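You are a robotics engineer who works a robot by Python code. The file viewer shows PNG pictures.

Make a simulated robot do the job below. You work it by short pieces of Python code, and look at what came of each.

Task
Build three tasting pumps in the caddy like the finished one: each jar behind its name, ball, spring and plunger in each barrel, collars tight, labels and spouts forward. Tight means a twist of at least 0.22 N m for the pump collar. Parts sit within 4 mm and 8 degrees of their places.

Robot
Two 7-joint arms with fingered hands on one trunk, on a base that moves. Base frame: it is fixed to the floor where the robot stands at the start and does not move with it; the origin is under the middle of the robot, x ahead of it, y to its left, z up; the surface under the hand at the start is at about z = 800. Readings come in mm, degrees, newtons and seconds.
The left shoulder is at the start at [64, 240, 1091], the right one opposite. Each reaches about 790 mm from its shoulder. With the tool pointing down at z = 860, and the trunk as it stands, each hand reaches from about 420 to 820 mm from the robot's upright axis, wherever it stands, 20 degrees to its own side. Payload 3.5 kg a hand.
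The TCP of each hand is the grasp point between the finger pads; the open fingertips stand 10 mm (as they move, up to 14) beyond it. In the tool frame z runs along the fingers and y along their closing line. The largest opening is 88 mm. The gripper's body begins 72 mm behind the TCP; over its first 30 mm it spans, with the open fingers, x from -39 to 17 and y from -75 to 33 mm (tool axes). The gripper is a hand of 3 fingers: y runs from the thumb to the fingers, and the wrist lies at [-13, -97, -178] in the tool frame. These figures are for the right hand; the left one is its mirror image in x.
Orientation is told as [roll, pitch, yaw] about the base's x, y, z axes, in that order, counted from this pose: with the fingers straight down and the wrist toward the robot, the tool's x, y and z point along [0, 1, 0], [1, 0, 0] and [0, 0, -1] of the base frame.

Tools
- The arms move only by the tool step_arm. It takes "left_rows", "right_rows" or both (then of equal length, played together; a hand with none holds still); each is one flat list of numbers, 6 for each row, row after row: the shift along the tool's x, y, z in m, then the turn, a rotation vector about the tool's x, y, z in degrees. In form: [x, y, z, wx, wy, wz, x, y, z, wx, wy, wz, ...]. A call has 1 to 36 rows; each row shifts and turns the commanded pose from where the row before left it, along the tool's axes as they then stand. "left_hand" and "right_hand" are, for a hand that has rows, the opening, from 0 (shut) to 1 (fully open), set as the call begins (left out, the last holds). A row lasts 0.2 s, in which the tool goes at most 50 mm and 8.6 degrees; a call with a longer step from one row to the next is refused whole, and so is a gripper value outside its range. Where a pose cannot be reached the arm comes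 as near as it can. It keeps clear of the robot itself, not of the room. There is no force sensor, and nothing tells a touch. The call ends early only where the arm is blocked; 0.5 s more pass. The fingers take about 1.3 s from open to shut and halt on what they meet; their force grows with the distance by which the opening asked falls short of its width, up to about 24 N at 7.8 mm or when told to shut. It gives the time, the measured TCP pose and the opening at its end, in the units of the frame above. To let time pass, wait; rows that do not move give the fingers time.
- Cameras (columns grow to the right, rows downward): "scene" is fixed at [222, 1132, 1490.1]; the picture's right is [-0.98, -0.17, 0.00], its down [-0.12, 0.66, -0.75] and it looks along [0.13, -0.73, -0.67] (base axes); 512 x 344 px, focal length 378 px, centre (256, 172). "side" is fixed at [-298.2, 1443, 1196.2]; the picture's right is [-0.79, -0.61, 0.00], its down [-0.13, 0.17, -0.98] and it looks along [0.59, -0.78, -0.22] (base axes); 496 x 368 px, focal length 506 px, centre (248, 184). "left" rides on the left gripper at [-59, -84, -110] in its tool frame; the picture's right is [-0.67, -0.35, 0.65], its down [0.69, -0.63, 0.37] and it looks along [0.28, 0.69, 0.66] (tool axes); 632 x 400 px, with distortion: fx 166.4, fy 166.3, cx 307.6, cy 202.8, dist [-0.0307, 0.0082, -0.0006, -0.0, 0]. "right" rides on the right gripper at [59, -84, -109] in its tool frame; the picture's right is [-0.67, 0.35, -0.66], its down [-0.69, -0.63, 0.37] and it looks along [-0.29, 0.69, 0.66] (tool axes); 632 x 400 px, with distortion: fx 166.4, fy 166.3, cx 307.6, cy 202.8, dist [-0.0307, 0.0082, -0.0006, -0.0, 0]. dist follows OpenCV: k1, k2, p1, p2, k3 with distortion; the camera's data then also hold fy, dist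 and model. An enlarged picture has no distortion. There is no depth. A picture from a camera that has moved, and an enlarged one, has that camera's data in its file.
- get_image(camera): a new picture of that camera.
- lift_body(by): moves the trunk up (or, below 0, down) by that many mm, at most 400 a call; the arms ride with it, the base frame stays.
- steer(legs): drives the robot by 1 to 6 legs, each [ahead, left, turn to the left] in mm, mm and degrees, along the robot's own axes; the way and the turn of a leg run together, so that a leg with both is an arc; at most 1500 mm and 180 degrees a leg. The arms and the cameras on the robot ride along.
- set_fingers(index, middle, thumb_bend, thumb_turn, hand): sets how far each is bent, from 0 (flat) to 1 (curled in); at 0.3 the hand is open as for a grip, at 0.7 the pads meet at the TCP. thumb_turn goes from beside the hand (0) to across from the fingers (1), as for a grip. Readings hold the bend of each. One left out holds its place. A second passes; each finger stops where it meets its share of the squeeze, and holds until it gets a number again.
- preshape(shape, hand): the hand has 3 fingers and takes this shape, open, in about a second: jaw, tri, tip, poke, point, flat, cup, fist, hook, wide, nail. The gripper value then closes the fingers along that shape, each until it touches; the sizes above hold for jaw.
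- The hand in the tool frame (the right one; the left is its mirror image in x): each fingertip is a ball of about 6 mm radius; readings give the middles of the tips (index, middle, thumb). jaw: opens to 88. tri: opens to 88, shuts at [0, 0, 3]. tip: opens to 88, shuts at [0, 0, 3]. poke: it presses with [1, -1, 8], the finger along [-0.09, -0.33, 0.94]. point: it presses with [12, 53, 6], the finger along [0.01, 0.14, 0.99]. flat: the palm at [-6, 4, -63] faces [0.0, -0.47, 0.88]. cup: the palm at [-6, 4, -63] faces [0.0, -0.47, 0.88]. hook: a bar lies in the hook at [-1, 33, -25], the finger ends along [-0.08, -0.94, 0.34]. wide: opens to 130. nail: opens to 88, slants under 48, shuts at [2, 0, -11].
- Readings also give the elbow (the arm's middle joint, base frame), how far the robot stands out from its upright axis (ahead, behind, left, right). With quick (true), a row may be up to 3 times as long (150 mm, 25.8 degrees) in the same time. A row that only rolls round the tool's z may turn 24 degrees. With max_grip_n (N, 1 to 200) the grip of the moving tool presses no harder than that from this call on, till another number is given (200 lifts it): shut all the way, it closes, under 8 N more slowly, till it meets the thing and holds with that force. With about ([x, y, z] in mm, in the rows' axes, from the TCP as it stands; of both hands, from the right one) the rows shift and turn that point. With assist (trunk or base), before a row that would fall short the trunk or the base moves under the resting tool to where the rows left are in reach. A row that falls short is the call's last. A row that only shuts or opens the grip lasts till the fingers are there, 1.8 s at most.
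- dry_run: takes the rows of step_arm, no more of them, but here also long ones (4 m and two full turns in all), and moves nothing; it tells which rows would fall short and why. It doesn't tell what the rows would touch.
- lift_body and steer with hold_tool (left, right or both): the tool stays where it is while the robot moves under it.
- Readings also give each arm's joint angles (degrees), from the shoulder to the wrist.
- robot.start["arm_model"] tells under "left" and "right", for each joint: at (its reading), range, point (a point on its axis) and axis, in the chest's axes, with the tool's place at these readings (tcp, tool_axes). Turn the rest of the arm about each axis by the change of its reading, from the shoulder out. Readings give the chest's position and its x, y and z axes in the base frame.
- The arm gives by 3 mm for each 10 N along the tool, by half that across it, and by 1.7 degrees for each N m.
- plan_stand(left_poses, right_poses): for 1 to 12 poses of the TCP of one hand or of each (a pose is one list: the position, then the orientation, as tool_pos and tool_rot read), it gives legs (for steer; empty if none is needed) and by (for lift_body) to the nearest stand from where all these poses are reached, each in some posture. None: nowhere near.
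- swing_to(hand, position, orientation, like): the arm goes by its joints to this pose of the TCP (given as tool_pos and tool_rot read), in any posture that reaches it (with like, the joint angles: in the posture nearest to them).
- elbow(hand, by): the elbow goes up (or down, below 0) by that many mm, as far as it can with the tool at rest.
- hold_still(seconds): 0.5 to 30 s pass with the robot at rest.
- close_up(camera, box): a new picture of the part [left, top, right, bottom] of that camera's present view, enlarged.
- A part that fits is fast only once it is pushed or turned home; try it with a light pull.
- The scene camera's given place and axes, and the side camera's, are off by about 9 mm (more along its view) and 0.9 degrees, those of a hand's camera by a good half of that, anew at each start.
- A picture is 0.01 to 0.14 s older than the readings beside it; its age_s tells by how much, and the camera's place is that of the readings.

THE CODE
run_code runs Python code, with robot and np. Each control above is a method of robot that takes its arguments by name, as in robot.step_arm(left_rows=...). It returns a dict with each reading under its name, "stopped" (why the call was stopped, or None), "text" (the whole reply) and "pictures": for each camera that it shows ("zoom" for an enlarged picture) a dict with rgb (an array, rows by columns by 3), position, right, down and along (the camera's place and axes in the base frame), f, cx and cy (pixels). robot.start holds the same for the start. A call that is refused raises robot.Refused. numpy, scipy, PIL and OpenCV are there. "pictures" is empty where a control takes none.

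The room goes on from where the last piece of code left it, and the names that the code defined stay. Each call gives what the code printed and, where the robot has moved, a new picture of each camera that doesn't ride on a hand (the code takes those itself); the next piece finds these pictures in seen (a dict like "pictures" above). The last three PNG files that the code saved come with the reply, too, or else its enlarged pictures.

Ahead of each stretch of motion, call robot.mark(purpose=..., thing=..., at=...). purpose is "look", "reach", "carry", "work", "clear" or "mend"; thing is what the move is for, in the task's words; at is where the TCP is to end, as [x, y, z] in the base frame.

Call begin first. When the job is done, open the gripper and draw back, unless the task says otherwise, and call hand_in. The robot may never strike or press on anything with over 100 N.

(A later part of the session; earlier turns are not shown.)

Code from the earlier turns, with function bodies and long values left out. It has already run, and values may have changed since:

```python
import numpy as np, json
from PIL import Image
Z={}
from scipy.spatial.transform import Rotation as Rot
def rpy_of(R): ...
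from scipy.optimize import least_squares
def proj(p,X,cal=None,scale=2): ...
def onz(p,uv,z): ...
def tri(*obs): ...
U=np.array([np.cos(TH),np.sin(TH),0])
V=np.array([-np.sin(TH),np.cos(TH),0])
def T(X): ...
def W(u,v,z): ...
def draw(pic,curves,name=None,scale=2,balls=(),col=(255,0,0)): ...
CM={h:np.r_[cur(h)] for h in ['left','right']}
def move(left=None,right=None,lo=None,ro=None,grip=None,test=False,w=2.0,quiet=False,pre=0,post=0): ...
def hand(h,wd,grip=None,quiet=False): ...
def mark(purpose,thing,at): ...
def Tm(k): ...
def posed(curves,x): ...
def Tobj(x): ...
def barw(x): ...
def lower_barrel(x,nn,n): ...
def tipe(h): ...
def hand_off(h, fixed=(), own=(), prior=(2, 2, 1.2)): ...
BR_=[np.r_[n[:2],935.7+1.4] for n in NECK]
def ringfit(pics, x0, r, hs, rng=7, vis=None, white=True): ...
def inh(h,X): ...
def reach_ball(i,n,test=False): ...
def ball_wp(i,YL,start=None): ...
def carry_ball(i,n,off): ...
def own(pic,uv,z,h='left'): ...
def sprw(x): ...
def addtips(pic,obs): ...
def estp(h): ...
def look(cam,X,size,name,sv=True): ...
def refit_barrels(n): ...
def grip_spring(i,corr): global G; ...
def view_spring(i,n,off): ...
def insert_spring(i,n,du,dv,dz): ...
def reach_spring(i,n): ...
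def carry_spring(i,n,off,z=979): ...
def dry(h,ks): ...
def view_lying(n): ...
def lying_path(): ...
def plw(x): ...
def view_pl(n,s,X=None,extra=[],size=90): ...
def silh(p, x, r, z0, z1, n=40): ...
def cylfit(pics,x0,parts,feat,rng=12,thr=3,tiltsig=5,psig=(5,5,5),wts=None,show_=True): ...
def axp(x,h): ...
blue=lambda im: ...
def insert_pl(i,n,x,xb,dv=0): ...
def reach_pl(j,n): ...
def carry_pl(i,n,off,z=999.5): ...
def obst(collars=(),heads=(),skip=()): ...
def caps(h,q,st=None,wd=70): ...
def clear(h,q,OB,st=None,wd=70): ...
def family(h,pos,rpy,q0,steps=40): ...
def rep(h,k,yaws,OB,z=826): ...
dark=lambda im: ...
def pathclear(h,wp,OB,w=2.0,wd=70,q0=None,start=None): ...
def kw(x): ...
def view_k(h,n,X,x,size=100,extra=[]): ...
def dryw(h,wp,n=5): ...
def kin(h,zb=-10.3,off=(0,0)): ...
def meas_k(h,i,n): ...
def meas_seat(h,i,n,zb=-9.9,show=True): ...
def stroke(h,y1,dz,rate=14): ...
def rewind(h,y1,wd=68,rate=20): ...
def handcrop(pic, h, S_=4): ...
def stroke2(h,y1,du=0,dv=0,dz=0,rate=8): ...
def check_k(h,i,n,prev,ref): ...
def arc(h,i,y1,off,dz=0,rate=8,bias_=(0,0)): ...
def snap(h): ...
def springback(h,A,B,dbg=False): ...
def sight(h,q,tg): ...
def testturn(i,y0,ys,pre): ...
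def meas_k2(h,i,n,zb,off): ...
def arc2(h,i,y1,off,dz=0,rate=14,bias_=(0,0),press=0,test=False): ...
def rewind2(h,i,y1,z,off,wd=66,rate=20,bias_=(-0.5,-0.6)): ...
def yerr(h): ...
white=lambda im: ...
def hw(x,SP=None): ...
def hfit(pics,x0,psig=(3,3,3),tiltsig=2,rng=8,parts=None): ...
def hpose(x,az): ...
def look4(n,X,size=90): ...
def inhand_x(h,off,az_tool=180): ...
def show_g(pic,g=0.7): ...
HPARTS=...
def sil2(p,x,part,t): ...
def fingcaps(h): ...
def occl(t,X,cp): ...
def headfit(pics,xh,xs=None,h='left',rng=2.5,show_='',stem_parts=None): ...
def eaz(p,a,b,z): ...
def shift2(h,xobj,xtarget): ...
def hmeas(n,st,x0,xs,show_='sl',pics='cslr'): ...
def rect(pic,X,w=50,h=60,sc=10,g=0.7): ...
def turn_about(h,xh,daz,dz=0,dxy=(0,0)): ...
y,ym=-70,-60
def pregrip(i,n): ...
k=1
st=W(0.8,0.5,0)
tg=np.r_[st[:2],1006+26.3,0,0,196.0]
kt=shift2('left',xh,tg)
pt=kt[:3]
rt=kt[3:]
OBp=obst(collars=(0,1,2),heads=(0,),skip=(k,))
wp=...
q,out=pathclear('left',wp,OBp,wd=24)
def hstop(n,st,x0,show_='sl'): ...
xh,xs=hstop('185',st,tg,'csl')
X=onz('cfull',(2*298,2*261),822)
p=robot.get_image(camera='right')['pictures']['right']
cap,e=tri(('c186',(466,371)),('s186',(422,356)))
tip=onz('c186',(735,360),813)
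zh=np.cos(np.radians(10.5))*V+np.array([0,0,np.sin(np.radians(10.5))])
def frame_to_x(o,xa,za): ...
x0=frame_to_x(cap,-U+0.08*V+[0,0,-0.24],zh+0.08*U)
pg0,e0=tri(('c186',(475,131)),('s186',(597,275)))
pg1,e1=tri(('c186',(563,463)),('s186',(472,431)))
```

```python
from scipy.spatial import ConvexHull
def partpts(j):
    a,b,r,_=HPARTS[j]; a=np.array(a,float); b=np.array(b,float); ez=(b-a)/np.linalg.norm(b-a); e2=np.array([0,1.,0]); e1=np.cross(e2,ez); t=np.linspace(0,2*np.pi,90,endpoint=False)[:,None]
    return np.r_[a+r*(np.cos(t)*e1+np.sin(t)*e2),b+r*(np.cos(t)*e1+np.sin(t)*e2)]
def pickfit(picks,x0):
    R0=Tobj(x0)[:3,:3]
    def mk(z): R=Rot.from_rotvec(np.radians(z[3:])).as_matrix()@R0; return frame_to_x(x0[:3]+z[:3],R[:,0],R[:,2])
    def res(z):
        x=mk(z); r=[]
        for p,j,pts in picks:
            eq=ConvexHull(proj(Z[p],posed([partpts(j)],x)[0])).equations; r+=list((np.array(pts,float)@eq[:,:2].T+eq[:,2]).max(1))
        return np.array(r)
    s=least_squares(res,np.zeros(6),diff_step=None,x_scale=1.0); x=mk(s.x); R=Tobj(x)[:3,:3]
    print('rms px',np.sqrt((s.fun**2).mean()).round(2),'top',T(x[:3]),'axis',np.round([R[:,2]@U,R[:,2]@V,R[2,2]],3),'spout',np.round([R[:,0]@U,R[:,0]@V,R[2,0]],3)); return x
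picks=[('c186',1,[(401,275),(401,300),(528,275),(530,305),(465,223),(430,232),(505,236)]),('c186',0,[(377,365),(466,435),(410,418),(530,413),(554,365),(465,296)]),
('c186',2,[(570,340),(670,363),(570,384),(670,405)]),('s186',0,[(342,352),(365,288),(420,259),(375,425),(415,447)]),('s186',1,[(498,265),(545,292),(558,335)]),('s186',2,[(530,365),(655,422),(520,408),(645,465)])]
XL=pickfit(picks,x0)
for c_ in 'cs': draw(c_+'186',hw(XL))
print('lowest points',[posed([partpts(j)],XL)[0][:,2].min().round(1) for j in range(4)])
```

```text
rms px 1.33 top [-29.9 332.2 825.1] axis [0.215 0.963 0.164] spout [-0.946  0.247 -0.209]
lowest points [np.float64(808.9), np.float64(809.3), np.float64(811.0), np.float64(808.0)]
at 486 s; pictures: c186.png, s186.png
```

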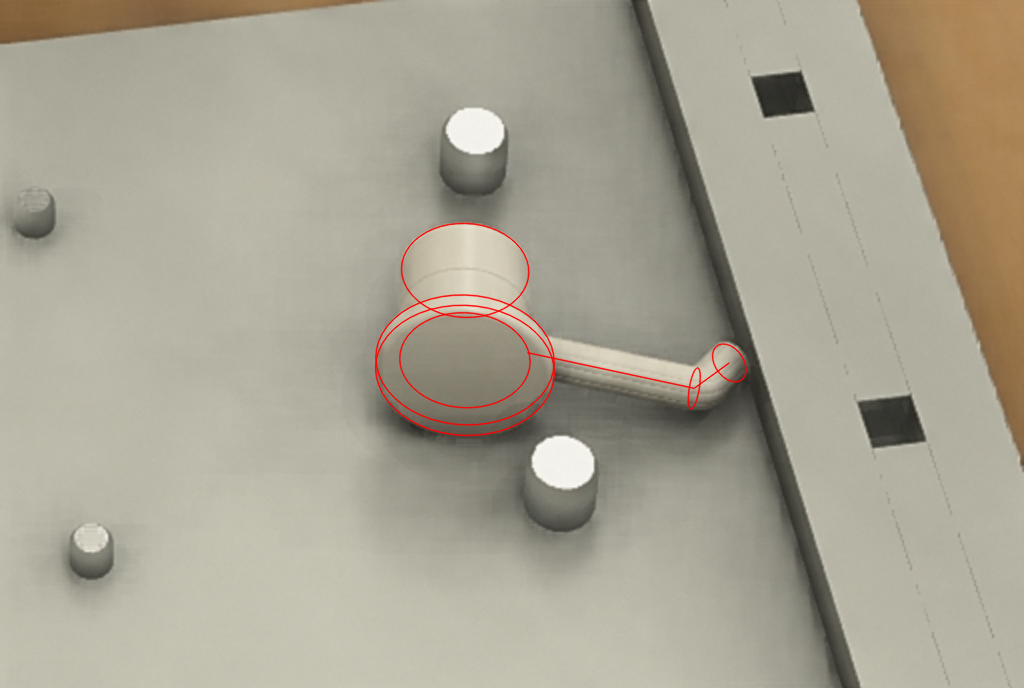

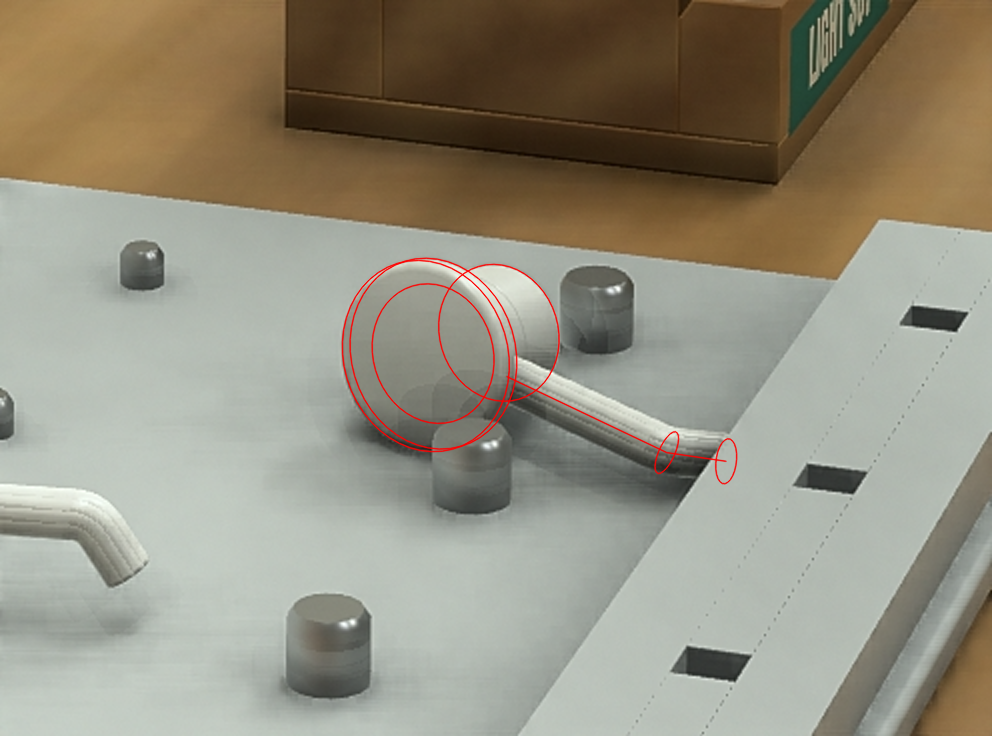

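```python
def grip_rel(th,ph,zc,e=0.7):
    # tool frame in the head's frame: th = tilt of the hand from the head's side toward its cap, ph = closing line turned away from the spout
    th,ph=np.radians([th,ph]); Rz=Rot.from_euler('z',ph).as_matrix()
    z=-Rz@np.array([0,np.cos(th),np.sin(th)]); y=Rz@np.array([-1.,0,0]); x=np.cross(y,z)
    thumb=np.array([0,0,zc])+Rz@np.array([0,e,0]); M=np.eye(4); M[:3,:3]=np.c_[x,y,z]; M[:3,3]=thumb-3*z; return M
def fing_spheres(wd):
    t=wd/2+5.9; S=[]
    def seg(n,a,b,r0,r1):
        for s in np.linspace(0,1,7): S.append((n,np.array(a,float)+s*(np.array(b,float)-np.array(a,float)),r0+s*(r1-r0)))
    seg('thumb',(0,-t,3),(0,-t-7.5,-10),5.5,7.3); seg('thumb',(0,-t-7.5,-10),(0,-t-13,-43),7.3,8); S.append(('tnail',np.array([0,-t-2,8.5]),2))
    for n,x in(('index',-5),('middle',9)):
        seg(n,(x,t,3),(x,t+12,-3),5.5,7); seg(n,(x,t+12,-3),(x,t+21,-26),7,7.5); S.append((n+'nail',np.array([x,t+1,8.5]),2))
    return S
def d_cyl(Pt,a,b,r):
    a=np.array(a,float); b=np.array(b,float); L=np.linalg.norm(b-a); ez=(b-a)/L; h=(Pt-a)@ez; rad=np.linalg.norm(Pt-a-h*ez)-r; ax=max(-h,h-L)
    return np.hypot(max(rad,0),max(ax,0))+min(max(rad,ax),0)
def study(Mt,xh,wd,world=True):
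    Mh=Tobj(xh); Mi=np.linalg.inv(Mh); out={}
    def put(k,v): out[k]=min(out.get(k,99),round(v,1))
    for n,c,r in fing_spheres(wd):
        Xw=Mt[:3,:3]@c+Mt[:3,3]; Xh=Mi[:3,:3]@Xw+Mi[:3,3]; g='T' if n[0]=='t' else 'F'
        put(g+'cap',d_cyl(Xh,*HPARTS[0][:3])-r); put(g+'body',d_cyl(Xh,*HPARTS[1][:3])-r)
        if g=='T': put('Tspout',min(d_cyl(Xh,*HPARTS[2][:3]),d_cyl(Xh,*HPARTS[3][:3]))-r)
        if world:
            put('floor',Xw[2]-809-r)
            for pg_ in(pg0,pg1): put('peg',d_cyl(Xw,np.r_[pg_[:2],809],np.r_[pg_[:2],821],6.3)-r)
    return {k:float(v) for k,v in out.items()}
UP=lambda st,z=1032.3,az=196:np.r_[st[:2],z,0,0,az]
for th in(35,45,55):
  for ph in(12,18,24):
    for zc in(-17,-19):
        Mt=Tobj(XL)@grip_rel(th,ph,zc); Mp=Tobj(UP(BR_[2]))@grip_rel(th,ph,zc)
        print(th,ph,zc,study(Mt,XL,21.5),'open:',{k:v for k,v in study(Mt,XL,36).items() if k in('Tspout','floor','peg')},np.round(rpy_of(Mt[:3,:3])),np.round(rpy_of(Mp[:3,:3])))
```

```text
35 12 -17 {'Tcap': 4.5, 'Tbody': -0.5, 'Tspout': -0.5, 'floor': 3.2, 'peg': 17.0, 'Fcap': 0.7, 'Fbody': -0.2} open: {'Tspout': 0.4, 'floor': 3.3, 'peg': 18.8} [-26.  -0.   4.] [55.  0. 28.]
35 12 -19 {'Tcap': 5.9, 'Tbody': -0.5, 'Tspout': 1.1, 'floor': 2.9, 'peg': 18.6, 'Fcap': 2.5, 'Fbody': -0.2} open: {'Tspout': 2.0, 'floor': 2.9, 'peg': 20.4} [-26.  -0.   4.] [55.  0. 28.]
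35 18 -17 {'Tcap': 4.5, 'Tbody': -0.5, 'Tspout': 0.6, 'floor': 1.5, 'peg': 18.3, 'Fcap': 0.7, 'Fbody': -0.2} open: {'Tspout': 2.0, 'floor': 0.7, 'peg': 20.1} [-26.   6.   5.] [55.  0. 34.]
35 18 -19 {'Tcap': 5.9, 'Tbody': -0.5, 'Tspout': 2.2, 'floor': 1.1, 'peg': 19.9, 'Fcap': 2.5, 'Fbody': -0.2} open: {'Tspout': 3.5, 'floor': 0.4, 'peg': 21.7} [-26.   6.   5.] [55.  0. 34.]
35 24 -17 {'Tcap': 4.5, 'Tbody': -0.5, 'Tspout': 1.6, 'floor': -0.2, 'peg': 19.5, 'Fcap': 0.7, 'Fbody': -0.2} open: {'Tspout': 3.7, 'floor': -1.7, 'peg': 21.3} [-25.  12.   6.] [55.  0. 40.]
35 24 -19 {'Tcap': 5.9, 'Tbody': -0.5, 'Tspout': 3.2, 'floor': -0.5, 'peg': 21.1, 'Fcap': 2.5, 'Fbody': -0.2} open: {'Tspout': 5.0, 'floor': -2.0, 'peg': 22.9} [-25.  12.   6.] [55.  0. 40.]
45 12 -17 {'Tcap': 3.4, 'Tbody': -0.5, 'Tspout': -0.8, 'floor': 2.4, 'peg': 15.0, 'Fcap': 1.6, 'Fbody': -0.0} open: {'Tspout': 0.2, 'floor': 2.4, 'peg': 17.3} [-36.  -0.   4.] [45.  0. 28.]
45 12 -19 {'Tcap': 4.6, 'Tbody': -0.5, 'Tspout': 0.4, 'floor': 2.0, 'peg': 16.4, 'Fcap': 3.4, 'Fbody': -0.0} open: {'Tspout': 1.5, 'floor': 2.1, 'peg': 18.7} [-36.  -0.   4.] [45.  0. 28.]
45 18 -17 {'Tcap': 3.4, 'Tbody': -0.5, 'Tspout': 0.4, 'floor': 0.6, 'peg': 16.5, 'Fcap': 1.6, 'Fbody': -0.0} open: {'Tspout': 2.0, 'floor': -0.1, 'peg': 18.8} [-36.   6.   5.] [45.  0. 34.]
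45 18 -19 {'Tcap': 4.6, 'Tbody': -0.5, 'Tspout': 1.8, 'floor': 0.3, 'peg': 17.9, 'Fcap': 3.4, 'Fbody': -0.0} open: {'Tspout': 3.4, 'floor': -0.4, 'peg': 20.2} [-36.   6.   5.] [45.  0. 34.]
45 24 -17 {'Tcap': 3.4, 'Tbody': -0.5, 'Tspout': 1.6, 'floor': -1.1, 'peg': 18.0, 'Fcap': 1.6, 'Fbody': -0.0} open: {'Tspout': 3.7, 'floor': -2.5, 'peg': 20.3} [-35.  12.   6.] [45.  0. 40.]
45 24 -19 {'Tcap': 4.6, 'Tbody': -0.5, 'Tspout': 3.0, 'floor': -1.4, 'peg': 19.4, 'Fcap': 3.4, 'Fbody': -0.0} open: {'Tspout': 5.0, 'floor': -2.8, 'peg': 21.7} [-35.  12.   6.] [45.  0. 40.]
55 12 -17 {'Tcap': 2.3, 'Tbody': -0.5, 'Tspout': -1.6, 'floor': 1.8, 'peg': 12.6, 'Fcap': 2.7, 'Fbody': 0.1} open: {'Tspout': -0.3, 'floor': 1.8, 'peg': 15.2} [-46.  -0.   4.] [35.  0. 28.]
55 12 -19 {'Tcap': 3.5, 'Tbody': -0.5, 'Tspout': -0.5, 'floor': 1.5, 'peg': 13.6, 'Fcap': 4.3, 'Fbody': 0.1} open: {'Tspout': 0.8, 'floor': 1.5, 'peg': 16.2} [-46.  -0.   4.] [35.  0. 28.]
55 18 -17 {'Tcap': 2.3, 'Tbody': -0.5, 'Tspout': 0.0, 'floor': 0.0, 'peg': 14.3, 'Fcap': 2.7, 'Fbody': 0.1} open: {'Tspout': 1.8, 'floor': -0.7, 'peg': 17.0} [-46.   6.   5.] [35.  0. 34.]
55 18 -19 {'Tcap': 3.5, 'Tbody': -0.5, 'Tspout': 1.1, 'floor': -0.3, 'peg': 15.4, 'Fcap': 4.3, 'Fbody': 0.1} open: {'Tspout': 2.9, 'floor': -1.0, 'peg': 18.1} [-46.   6.   5.] [35.  0. 34.]
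55 24 -17 {'Tcap': 2.3, 'Tbody': -0.5, 'Tspout': 1.4, 'floor': -1.6, 'peg': 16.0, 'Fcap': 2.7, 'Fbody': 0.1} open: {'Tspout': 3.7, 'floor': -3.1, 'peg': 18.7} [-45.  12.   6.] [35.  0. 40.]
55 24 -19 {'Tcap': 3.5, 'Tbody': -0.5, 'Tspout': 2.6, 'floor': -1.9, 'peg': 17.2, 'Fcap': 4.3, 'Fbody': 0.1} open: {'Tspout': 4.9, 'floor': -3.4, 'peg': 19.9} [-45.  12.   6.] [35.  0. 40.]
at 486 s; pictures: none, as the robot has not moved
```

```python
def kof(M): return np.r_[M[:3,3],rpy_of(M[:3,:3])]
G=grip_rel(40,15,-18.5)
kg=kof(Tobj(XL)@G); kp=kof(Tobj(UP(BR_[2]))@G); print(T(kg[:3]),kg[3:].round(1),T(kp[:3]),kp[3:].round(1),study(Tobj(XL)@G,XL,21.5),study(Tobj(XL)@G,XL,34))
OBm=obst(collars=(0,1,2),heads=(0,)); OBp=obst(collars=(0,1,2),heads=(0,),skip=(2,))
p=CM['left'][:3].copy()
wpa=[(p+[0,0,35]+20*V,[0,0,-56],25),(W(5,180,1045),[-5,0,-35],40),(W(-20,300,960),[-22,2,-5],36),(kg[:3]+[0,0,60]+10*V,kg[3:],30),(kg[:3]+[0,0,32],kg[3:],18),(kg[:3],kg[3:],10)]
q,out=pathclear('left',wpa,OBm,wd=34); print([o[0][0] for o in out],q.round()); move(left=wpa,test=True)
wpb=[(kg[:3]+[0,0,25],kg[3:],10),(W(-15,300,900),[0,0,15],25),(W(0,270,1000),[25,0,25],25),(W(0,200,1050),kp[3:],25),(kp[:3]+[0,0,30],kp[3:],25),(kp[:3],kp[3:],12),(kp[:3]-[0,0,24],kp[3:],12)]
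q2,out=pathclear('left',wpb,OBp,wd=22,q0=q,start=kg); print([o[0] for o in out[-12:]],q2.round(),max(o[2] for o in out)); print(dryw('left',wpa+wpb))
```

```text
[-33.4 315.8 825.3] [-30.6   2.7   4.7] [   1.6  110.9 1015.7] [50.  0. 31.] {'Tcap': 4.9, 'Tbody': -0.5, 'Tspout': 1.1, 'floor': 1.6, 'peg': 17.9, 'Fcap': 2.4, 'Fbody': -0.1} {'Tcap': 9.4, 'Tbody': 5.7, 'Tspout': 2.1, 'floor': 1.3, 'peg': 19.6, 'Fcap': 5.7, 'Fbody': 6.0}
20 rows; least ((15, 'fing', 'stem1'), 1140, np.float64(0.0)) row 0 ; end ((152, 'fing', 'jar2'), 1102, np.float64(0.0))
[15, 25, 38, 41, 39, 38, 53, 71, 87, 105, 128, 140, 150, 157, 156, 153, 152, 152, 152, 152] [ 37.  95. -49.  99. 150. -42. -14.]
20 rows; ['every row is in reach', 'left fingertips at the last pose, as now bent (base frame): [[243.0, 634.0, 823.0], [242.0, 646.0, 816.0], [216.0, 636.0, 821.0]]']
25 rows; least ((40, 'cam', 'stem1'), 1266, np.float64(0.0)) row 24 ; end ((40, 'cam', 'stem1'), 1266, np.float64(0.0))
[(117, 'cam', 'stem1'), (96, 'cam', 'stem1'), (81, 'cam', 'stem1'), (71, 'cam', 'stem1'), (67, 'cam', 'stem1'), (68, 'cam', 'stem1'), (66, 'cam', 'stem1'), (58, 'cam', 'stem1'), (51, 'cam', 'stem1'), (45, 'cam', 'stem1'), (41, 'cam', 'stem1'), (40, 'cam', 'stem1')] [ 132.   39. -110.  115.  128. -132.  132.] 0.0
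every row is in reach
at 486 s; pictures: scene, side
```

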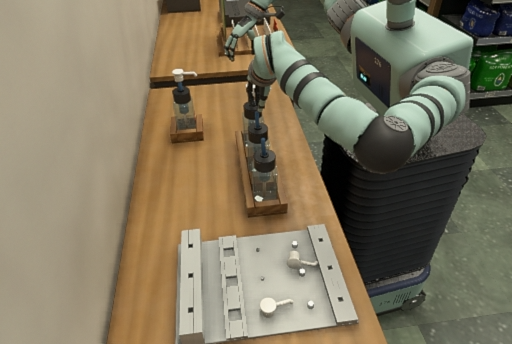

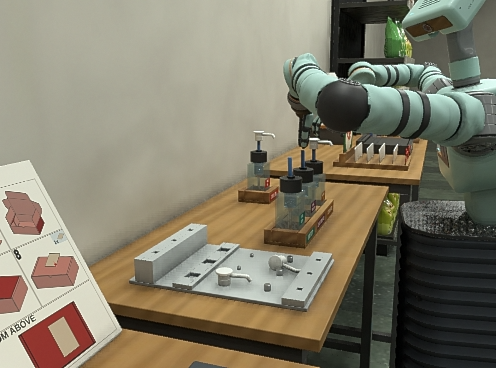

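```python
kc=kg.copy(); kc[:3]-=np.array([0.9,-0.5,-1.0])
mark('mend','fallen pump head',kc[:3])
wpa=[(p+[0,0,35]+20*V,[0,0,-56],25),(W(5,180,1045),[-5,0,-35],40),(W(-20,300,960),[-22,2,-5],36),(kc[:3]+[0,0,65]+8*V,kc[3:],30),(kc[:3]+[0,0,28],kc[3:],18)]
move(left=wpa,lo=35,grip=200)
X=XL[:3]-12*V-8*U
look('scene',X,80,'c187',sv=False); look('side',X,80,'s187',sv=False); look('left',X+[0,0,10],100,'l187',sv=False)
def fcurves(Mt,wd):
    return [(Mt[:3,:3]@c+Mt[:3,3],r) for j,(n,c,r) in enumerate(fing_spheres(wd)) if 'nail' in n or j%15 in(0,6)]
for c_ in 'csl': draw(c_+'187',hw(XL),balls=fcurves(Tm(estp('left')),35))
```

```text
left t 490.3 stop None pos [229.  638.3 853.4] T [-34.3 314.5 853.4] rot [-30.6   2.5   4.4] err [ 0.4 -1.9 -0.9 -0.  -0.2 -0.3] w 33.6 tips [[-5.2, 23.2, 3.3], [9.2, 24.4, 2.9], [0.6, -24.5, 2.8]] q [ 59. 101. -72. 103. 159. -40. -19.] elb [-116.  667. 1141.]
at 490 s; pictures: scene, side, c187.png, s187.png, l187.png
```

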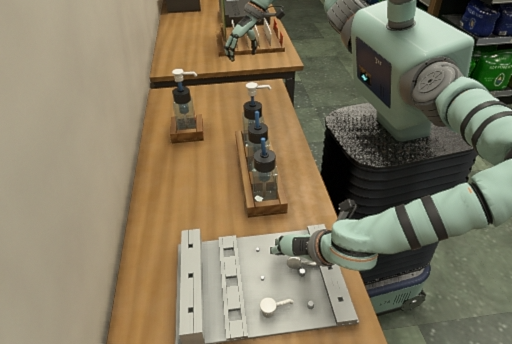

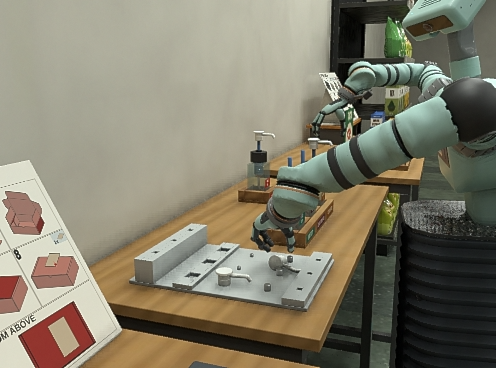

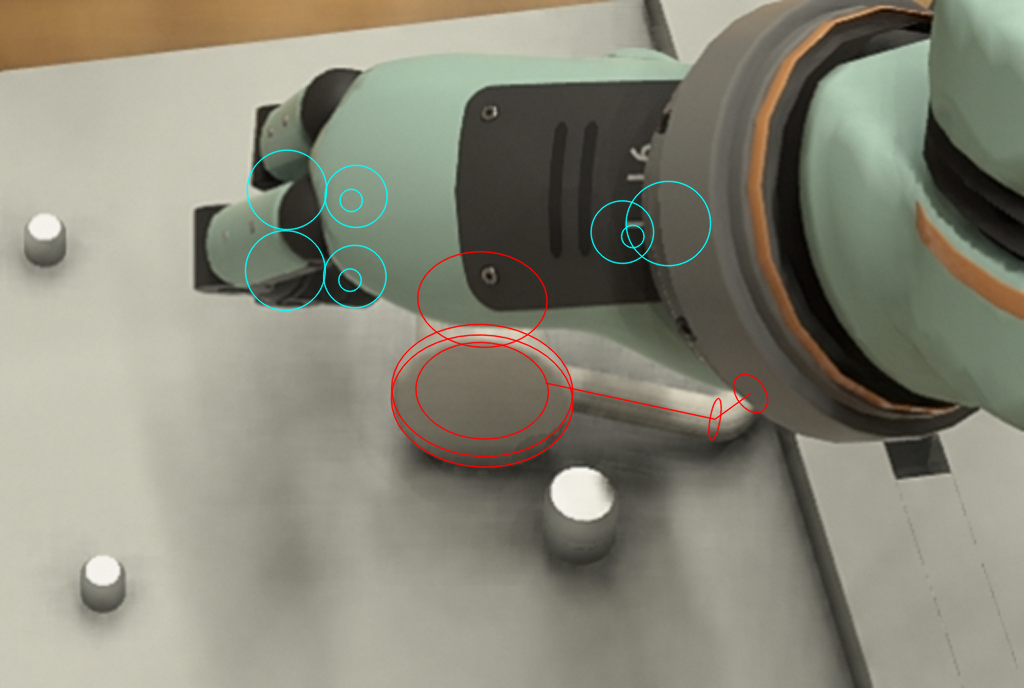

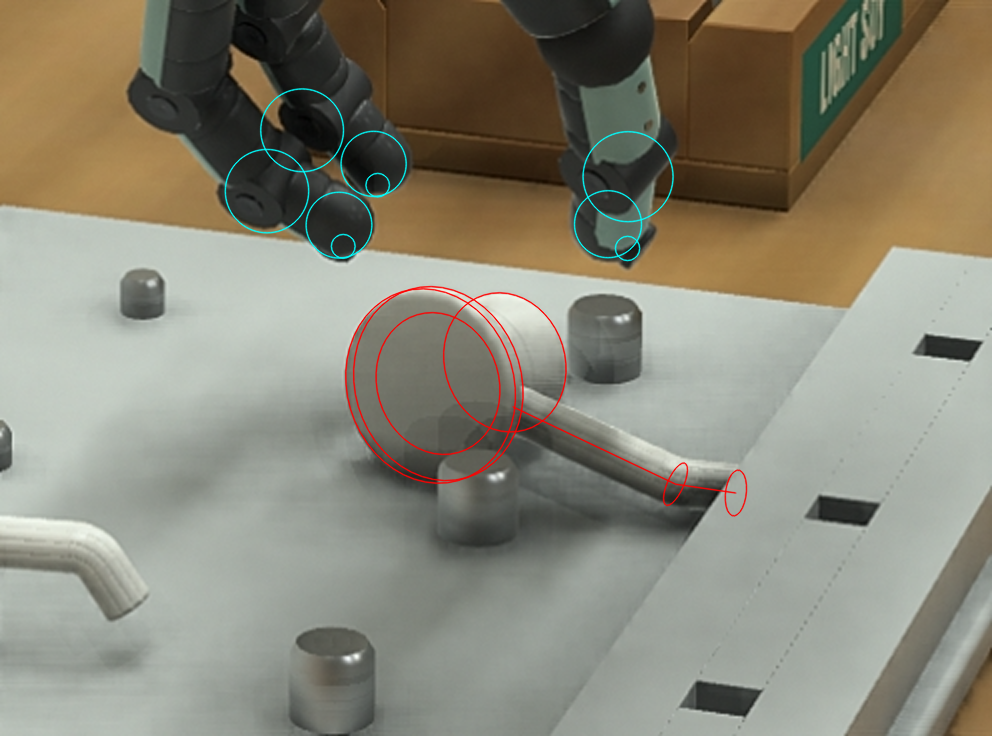

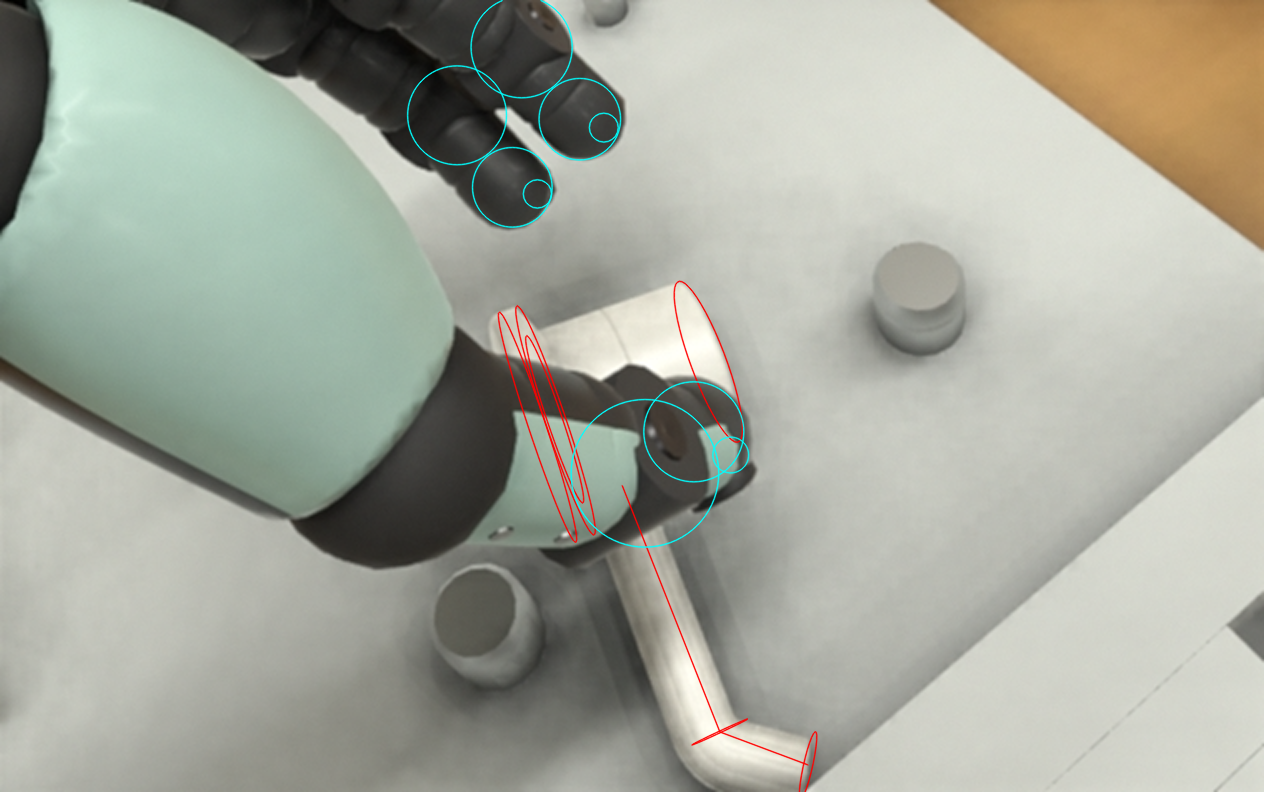

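```python
ke=estp('left'); d=(kg[:3]+[0,0,28])-ke[:3]; print('est. off',d@U,d@V,d[2])
pf=CM['left'][:3]+d+[0,0,-27.5]+0.3*V
move(left=[(pf+[0,0,9],kc[3:],9),(pf,kc[3:],4)])
look('side',X,80,'s188',sv=False); look('left',X,80,'l188',sv=False)
for c_ in 'sl': draw(c_+'188',hw(XL),balls=fcurves(Tm(estp('left')),35))
Mr=np.linalg.inv(Tobj(XL))@Tm(estp('left')); print('thumb line in head frame',(Mr[:3,3]+3*Mr[:3,2]).round(1),'wanted',(G[:3,3]+3*G[:3,2]).round(1))
```

```text
est. off -0.2225598702011605 0.33197742493390253 -0.1669054872303377
left t 492.1 stop None pos [230.2 639.9 824.5] T [-32.7 315.7 824.5] rot [-30.6   2.5   4.4] err [ 2.  -0.9 -2.2 -0.  -0.2 -0.3] w 33.6 tips [[-5.2, 23.2, 3.3], [9.2, 24.4, 2.9], [0.6, -24.5, 2.8]] q [ 55.  98. -72. 101. 159. -38. -23.] elb [-109.  672. 1128.]
thumb line in head frame [ -0.6  -0.2 -18.1] wanted [ -0.2   0.7 -18.5]
at 492 s; pictures: scene, side, s188.png, l188.png
```

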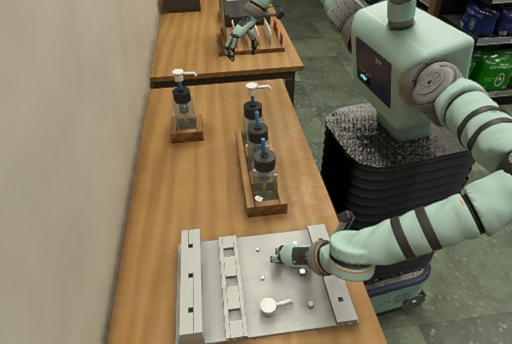

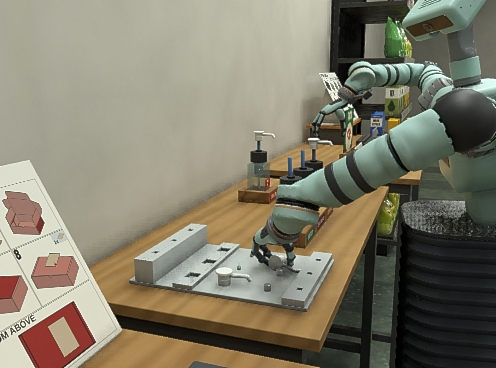

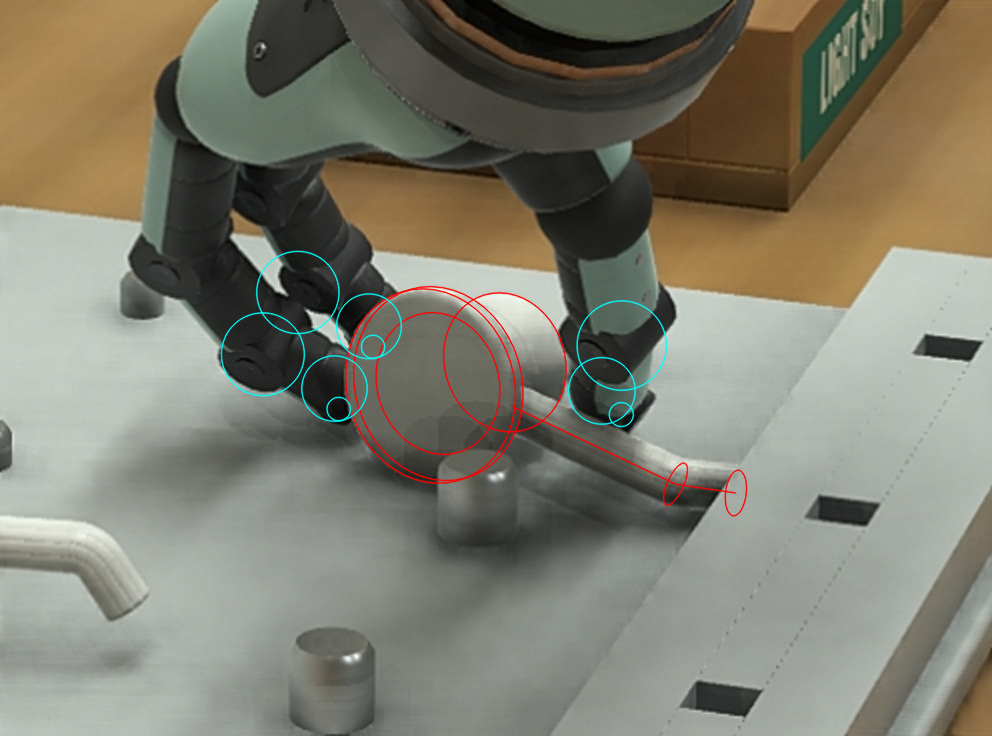

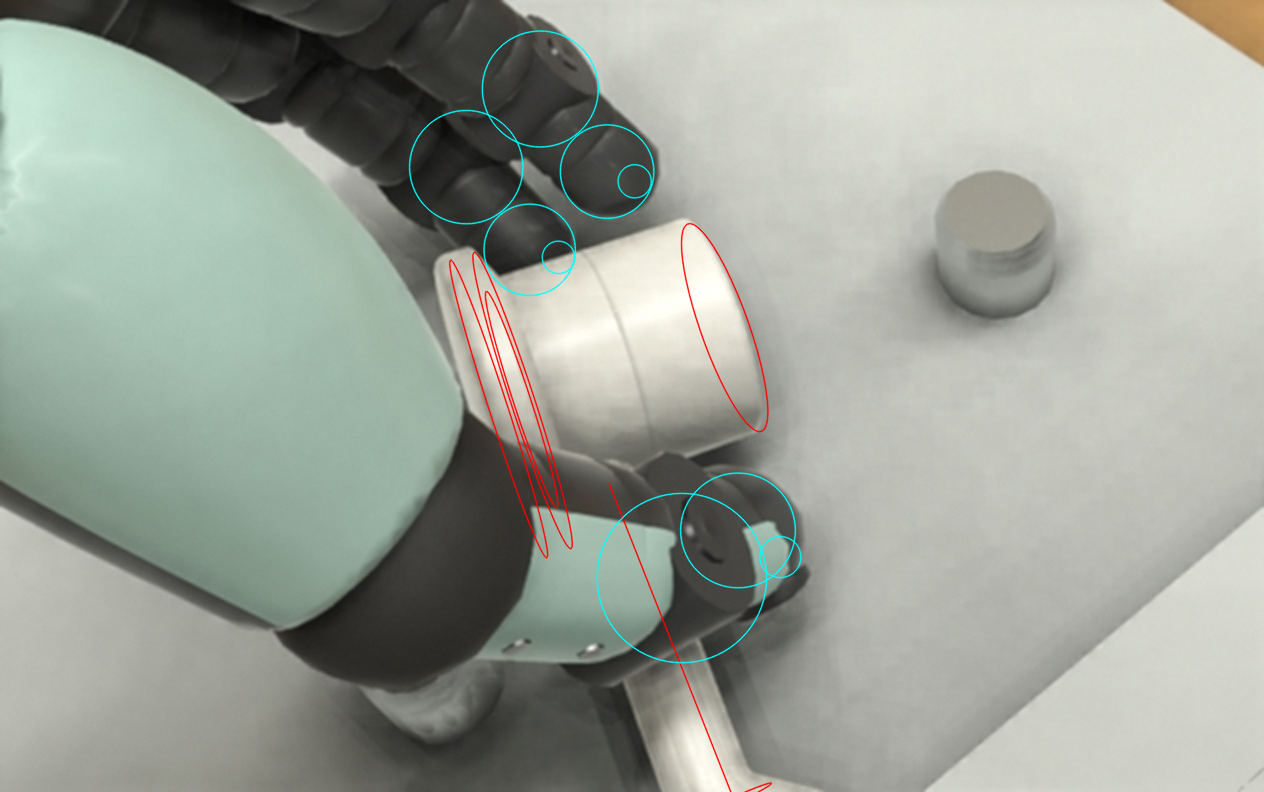

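```python
move(left=[(CM['left'][:3]+[0,0,1.2]-0.3*U,kc[3:],2)],w=1,lo=27,quiet=True)
hand('left',18.6,grip=200)
look('side',X,80,'s189',sv=False); look('left',X,80,'l189',sv=False)
for c_ in 'sl': draw(c_+'189',hw(XL),balls=tipe('left'))
Mr=np.linalg.inv(Tobj(XL))@Tm(estp('left')); print('thumb line in head frame',(Mr[:3,3]+3*Mr[:3,2]).round(1))
```

```text
left t 494.3 stop None pos [229.1 639.9 826.2] T [-33.7 316.  826.2] rot [-30.6   2.5   4.4] err [ 1.2 -0.8 -1.7 -0.  -0.2 -0.3] w 20.0 tips [[-5.3, 14.1, 1.5], [8.8, 15.6, 3.2], [-0.6, -13.9, 2.2]] q [ 55.  98. -72. 101. 159. -38. -23.] elb [-108.  672. 1130.]
thumb line in head frame [ -0.2   1.7 -17.5]
at 494 s; pictures: scene, side, s189.png, l189.png
```

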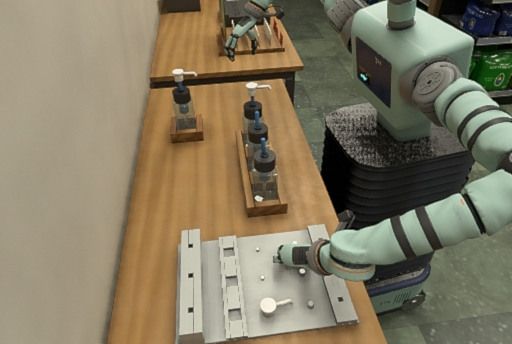

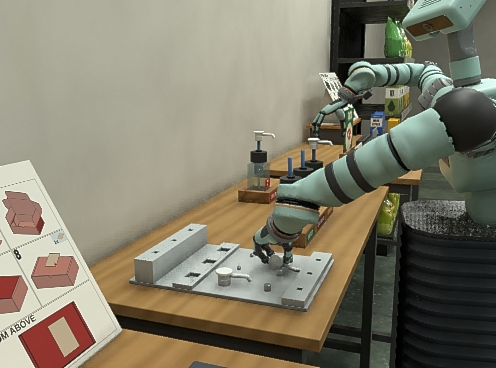

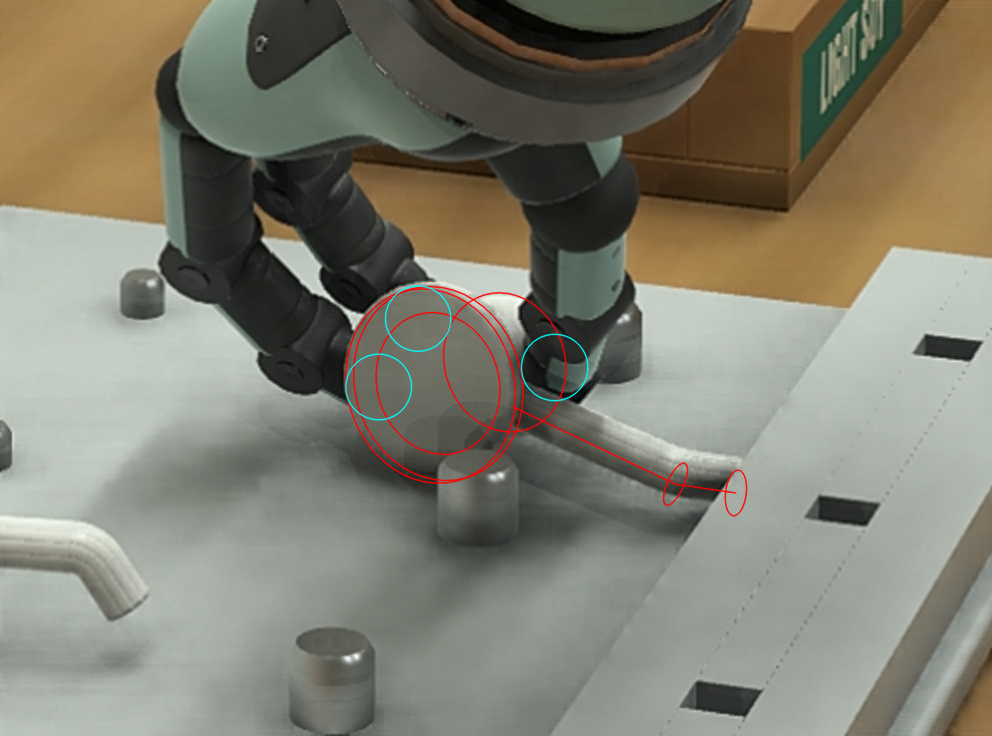

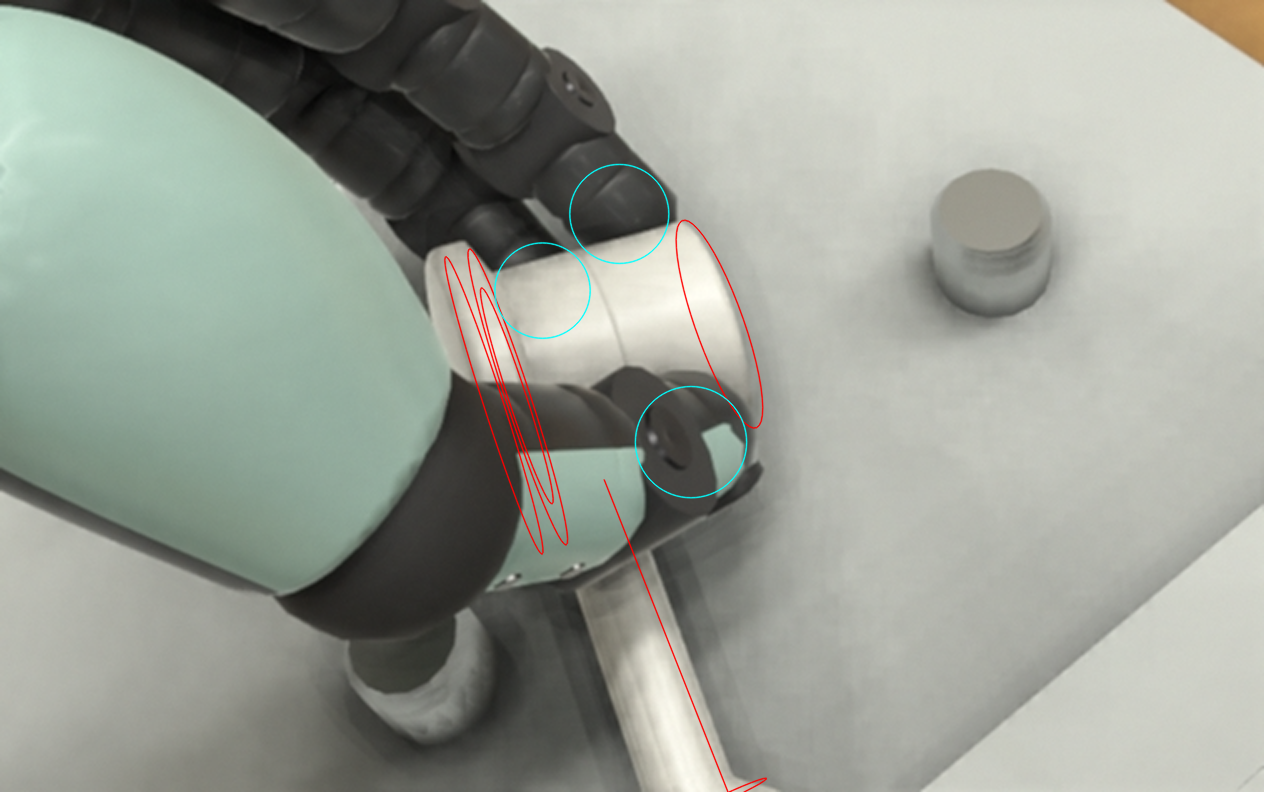

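```python
move(left=[(CM['left'][:3]+[0,0,25],kc[3:],9)])
Gi=np.linalg.inv(G)
def x_from_rel(h,Mrel):
    M=Tm(estp(h))@Mrel; return frame_to_x(M[:3,3],M[:3,0],M[:3,2])
x0=x_from_rel('left',Gi); X=axp(x0,-13)-8*U
look('scene',X,80,'c190',sv=False); look('side',X,80,'s190',sv=False); look('left',X,90,'l190',sv=False)
xh,_=headfit(['s190','l190','c190'],x0,None,show_='sl')
def relinfo(h,xh):
    Mr=np.linalg.inv(Tobj(xh))@Tm(estp(h)); z=-Mr[:3,2]; y=Mr[:3,1]
    print('thumb line',(Mr[:3,3]+3*Mr[:3,2]).round(1),'theta %.1f phi %.1f skew %.1f'%(np.degrees(np.arcsin(z[2])),np.degrees(np.arctan2(-y[1],-y[0])),np.degrees(y[2]))); return np.linalg.inv(Mr)
Mrel=relinfo('left',xh)
Image.fromarray(np.hstack([handcrop('l189','left'),handcrop('l190','left')])).save('cmp.png')
```

```text
left t 495.8 stop None pos [228.7 639.7 850.1] T [-34.2 316.  850.1] rot [-30.6   2.5   4.4] err [ 0.8 -1.  -2.8 -0.  -0.2 -0.3] w 18.2 tips [[-5.3, 13.3, 2.8], [9.0, 15.6, 4.2], [-0.1, -14.9, 1.8]] q [ 57. 101. -71. 103. 159. -40. -19.] elb [-118.  669. 1140.]
head top [-32.  333.5 851.6] bottom [-36.  309.  842.8] lean u,v 8.7 53.3 spout az 183.9 n {'s190': [66, 0], 'l190': [31, 0], 'c190': [3, 0]} off {'l190': array([-0.3, -0.3, -0.1])}
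in hand [14.2 -1.8 -9.2]
thumb line [ -1.2   2.9 -18.5] theta 49.9 phi 12.1 skew -3.7
at 496 s; pictures: scene, side, s190.png, l190.png, cmp.png
```

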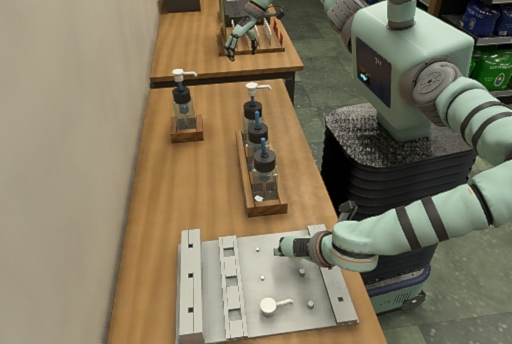

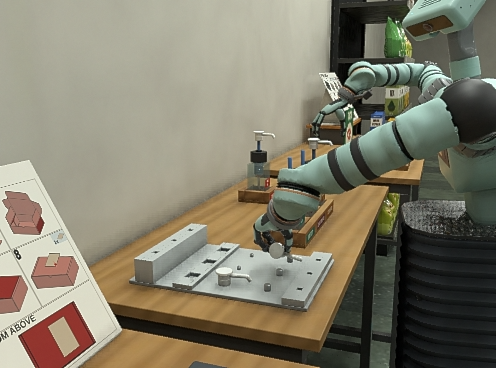

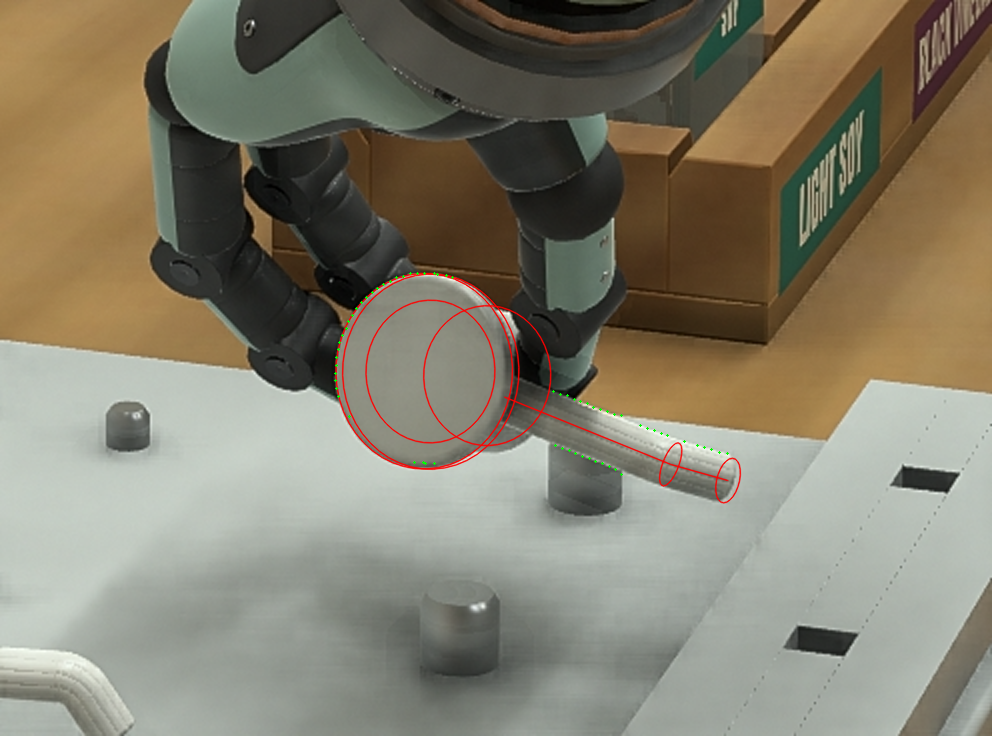

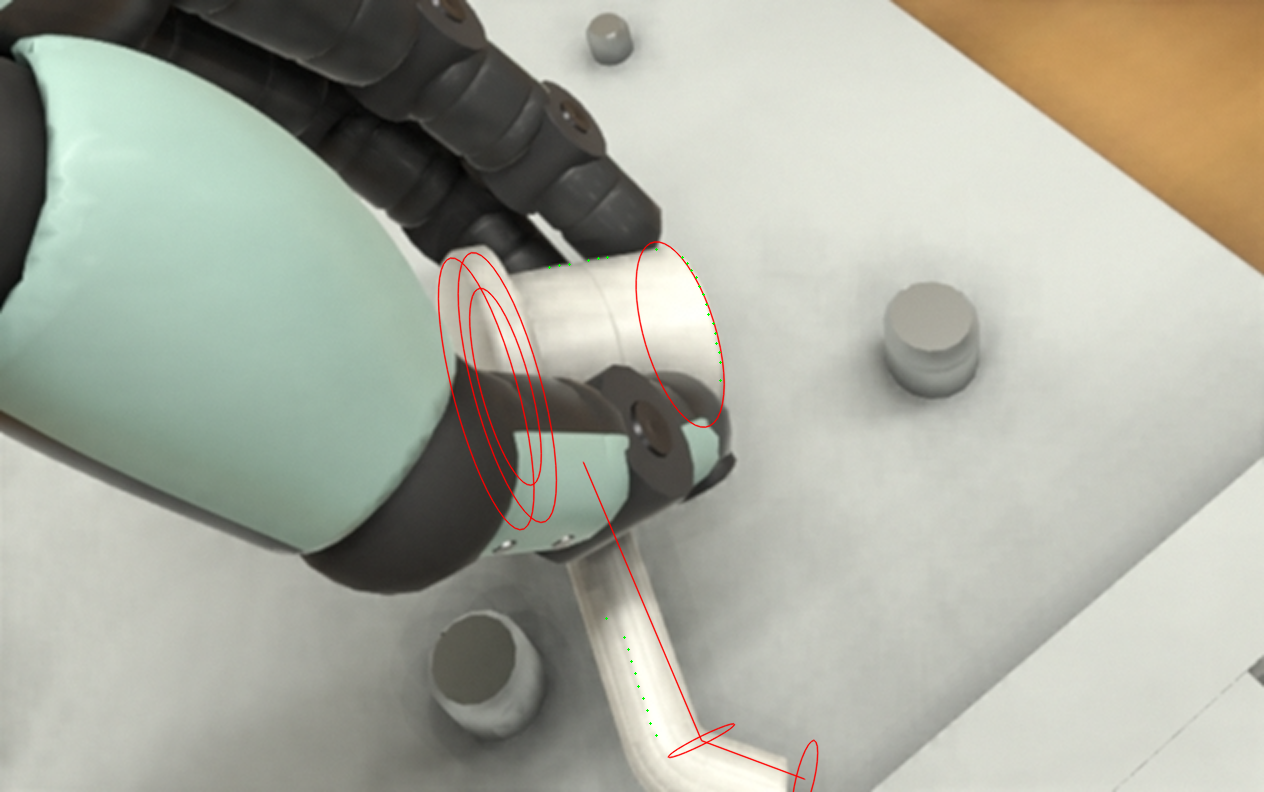

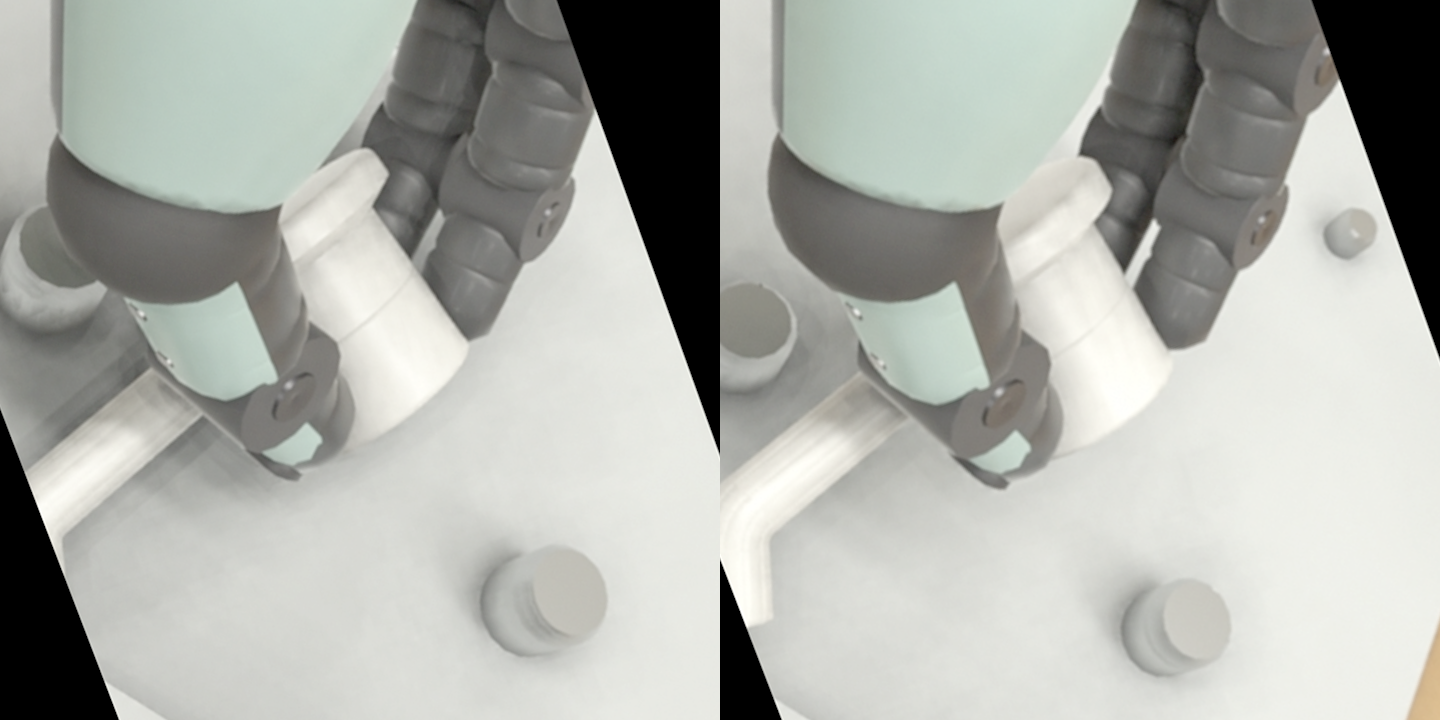

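```python
ps=W(4,311,826.5); rs=[28,0,20]
mark('mend','fallen pump head, set upright on the tray',ps)
p=CM['left'][:3].copy()
wp=[(W(-12,313,848),[8,1,14.5],30,8.3),(ps+[0,0,6],[25,0,19],30,8.3),(ps,rs,6,8.3)]
q,out=pathclear('left',wp,OBm,w=1.2,wd=22); print([o[0] for o in out[-2:]])
move(left=wp,w=1.2)
x0=x_from_rel('left',Mrel); X=axp(x0,-13)-12*U
look('scene',X,80,'c191',sv=False); look('side',X,80,'s191',sv=False); look('left',X,100,'l191',sv=False)
for c_ in 'csl': draw(c_+'191',hw(x0),balls=tipe('left'))
```

```text
10 rows; least ((45, 'cam', 'jar2'), 1097, np.float64(0.0)) row 9 ; end ((45, 'cam', 'jar2'), 1097, np.float64(0.0))
[(47, 'cam', 'jar2'), (45, 'cam', 'jar2')]
left t 498.3 stop None pos [266.2 645.7 824.4] T [  3.4 310.8 824.4] rot [27.9 -0.1 19.7] err [-0.5 -0.3 -2.1 -0.1 -0.1 -0.3] w 18.4 tips [[-4.5, 14.9, 2.7], [9.0, 15.6, 4.2], [-0.7, -17.3, 3.2]] q [ 70.  83. -77. 125.  56. -88.  88.] elb [ -33.  677. 1097.]
at 498 s; pictures: scene, side, c191.png, s191.png, l191.png
```

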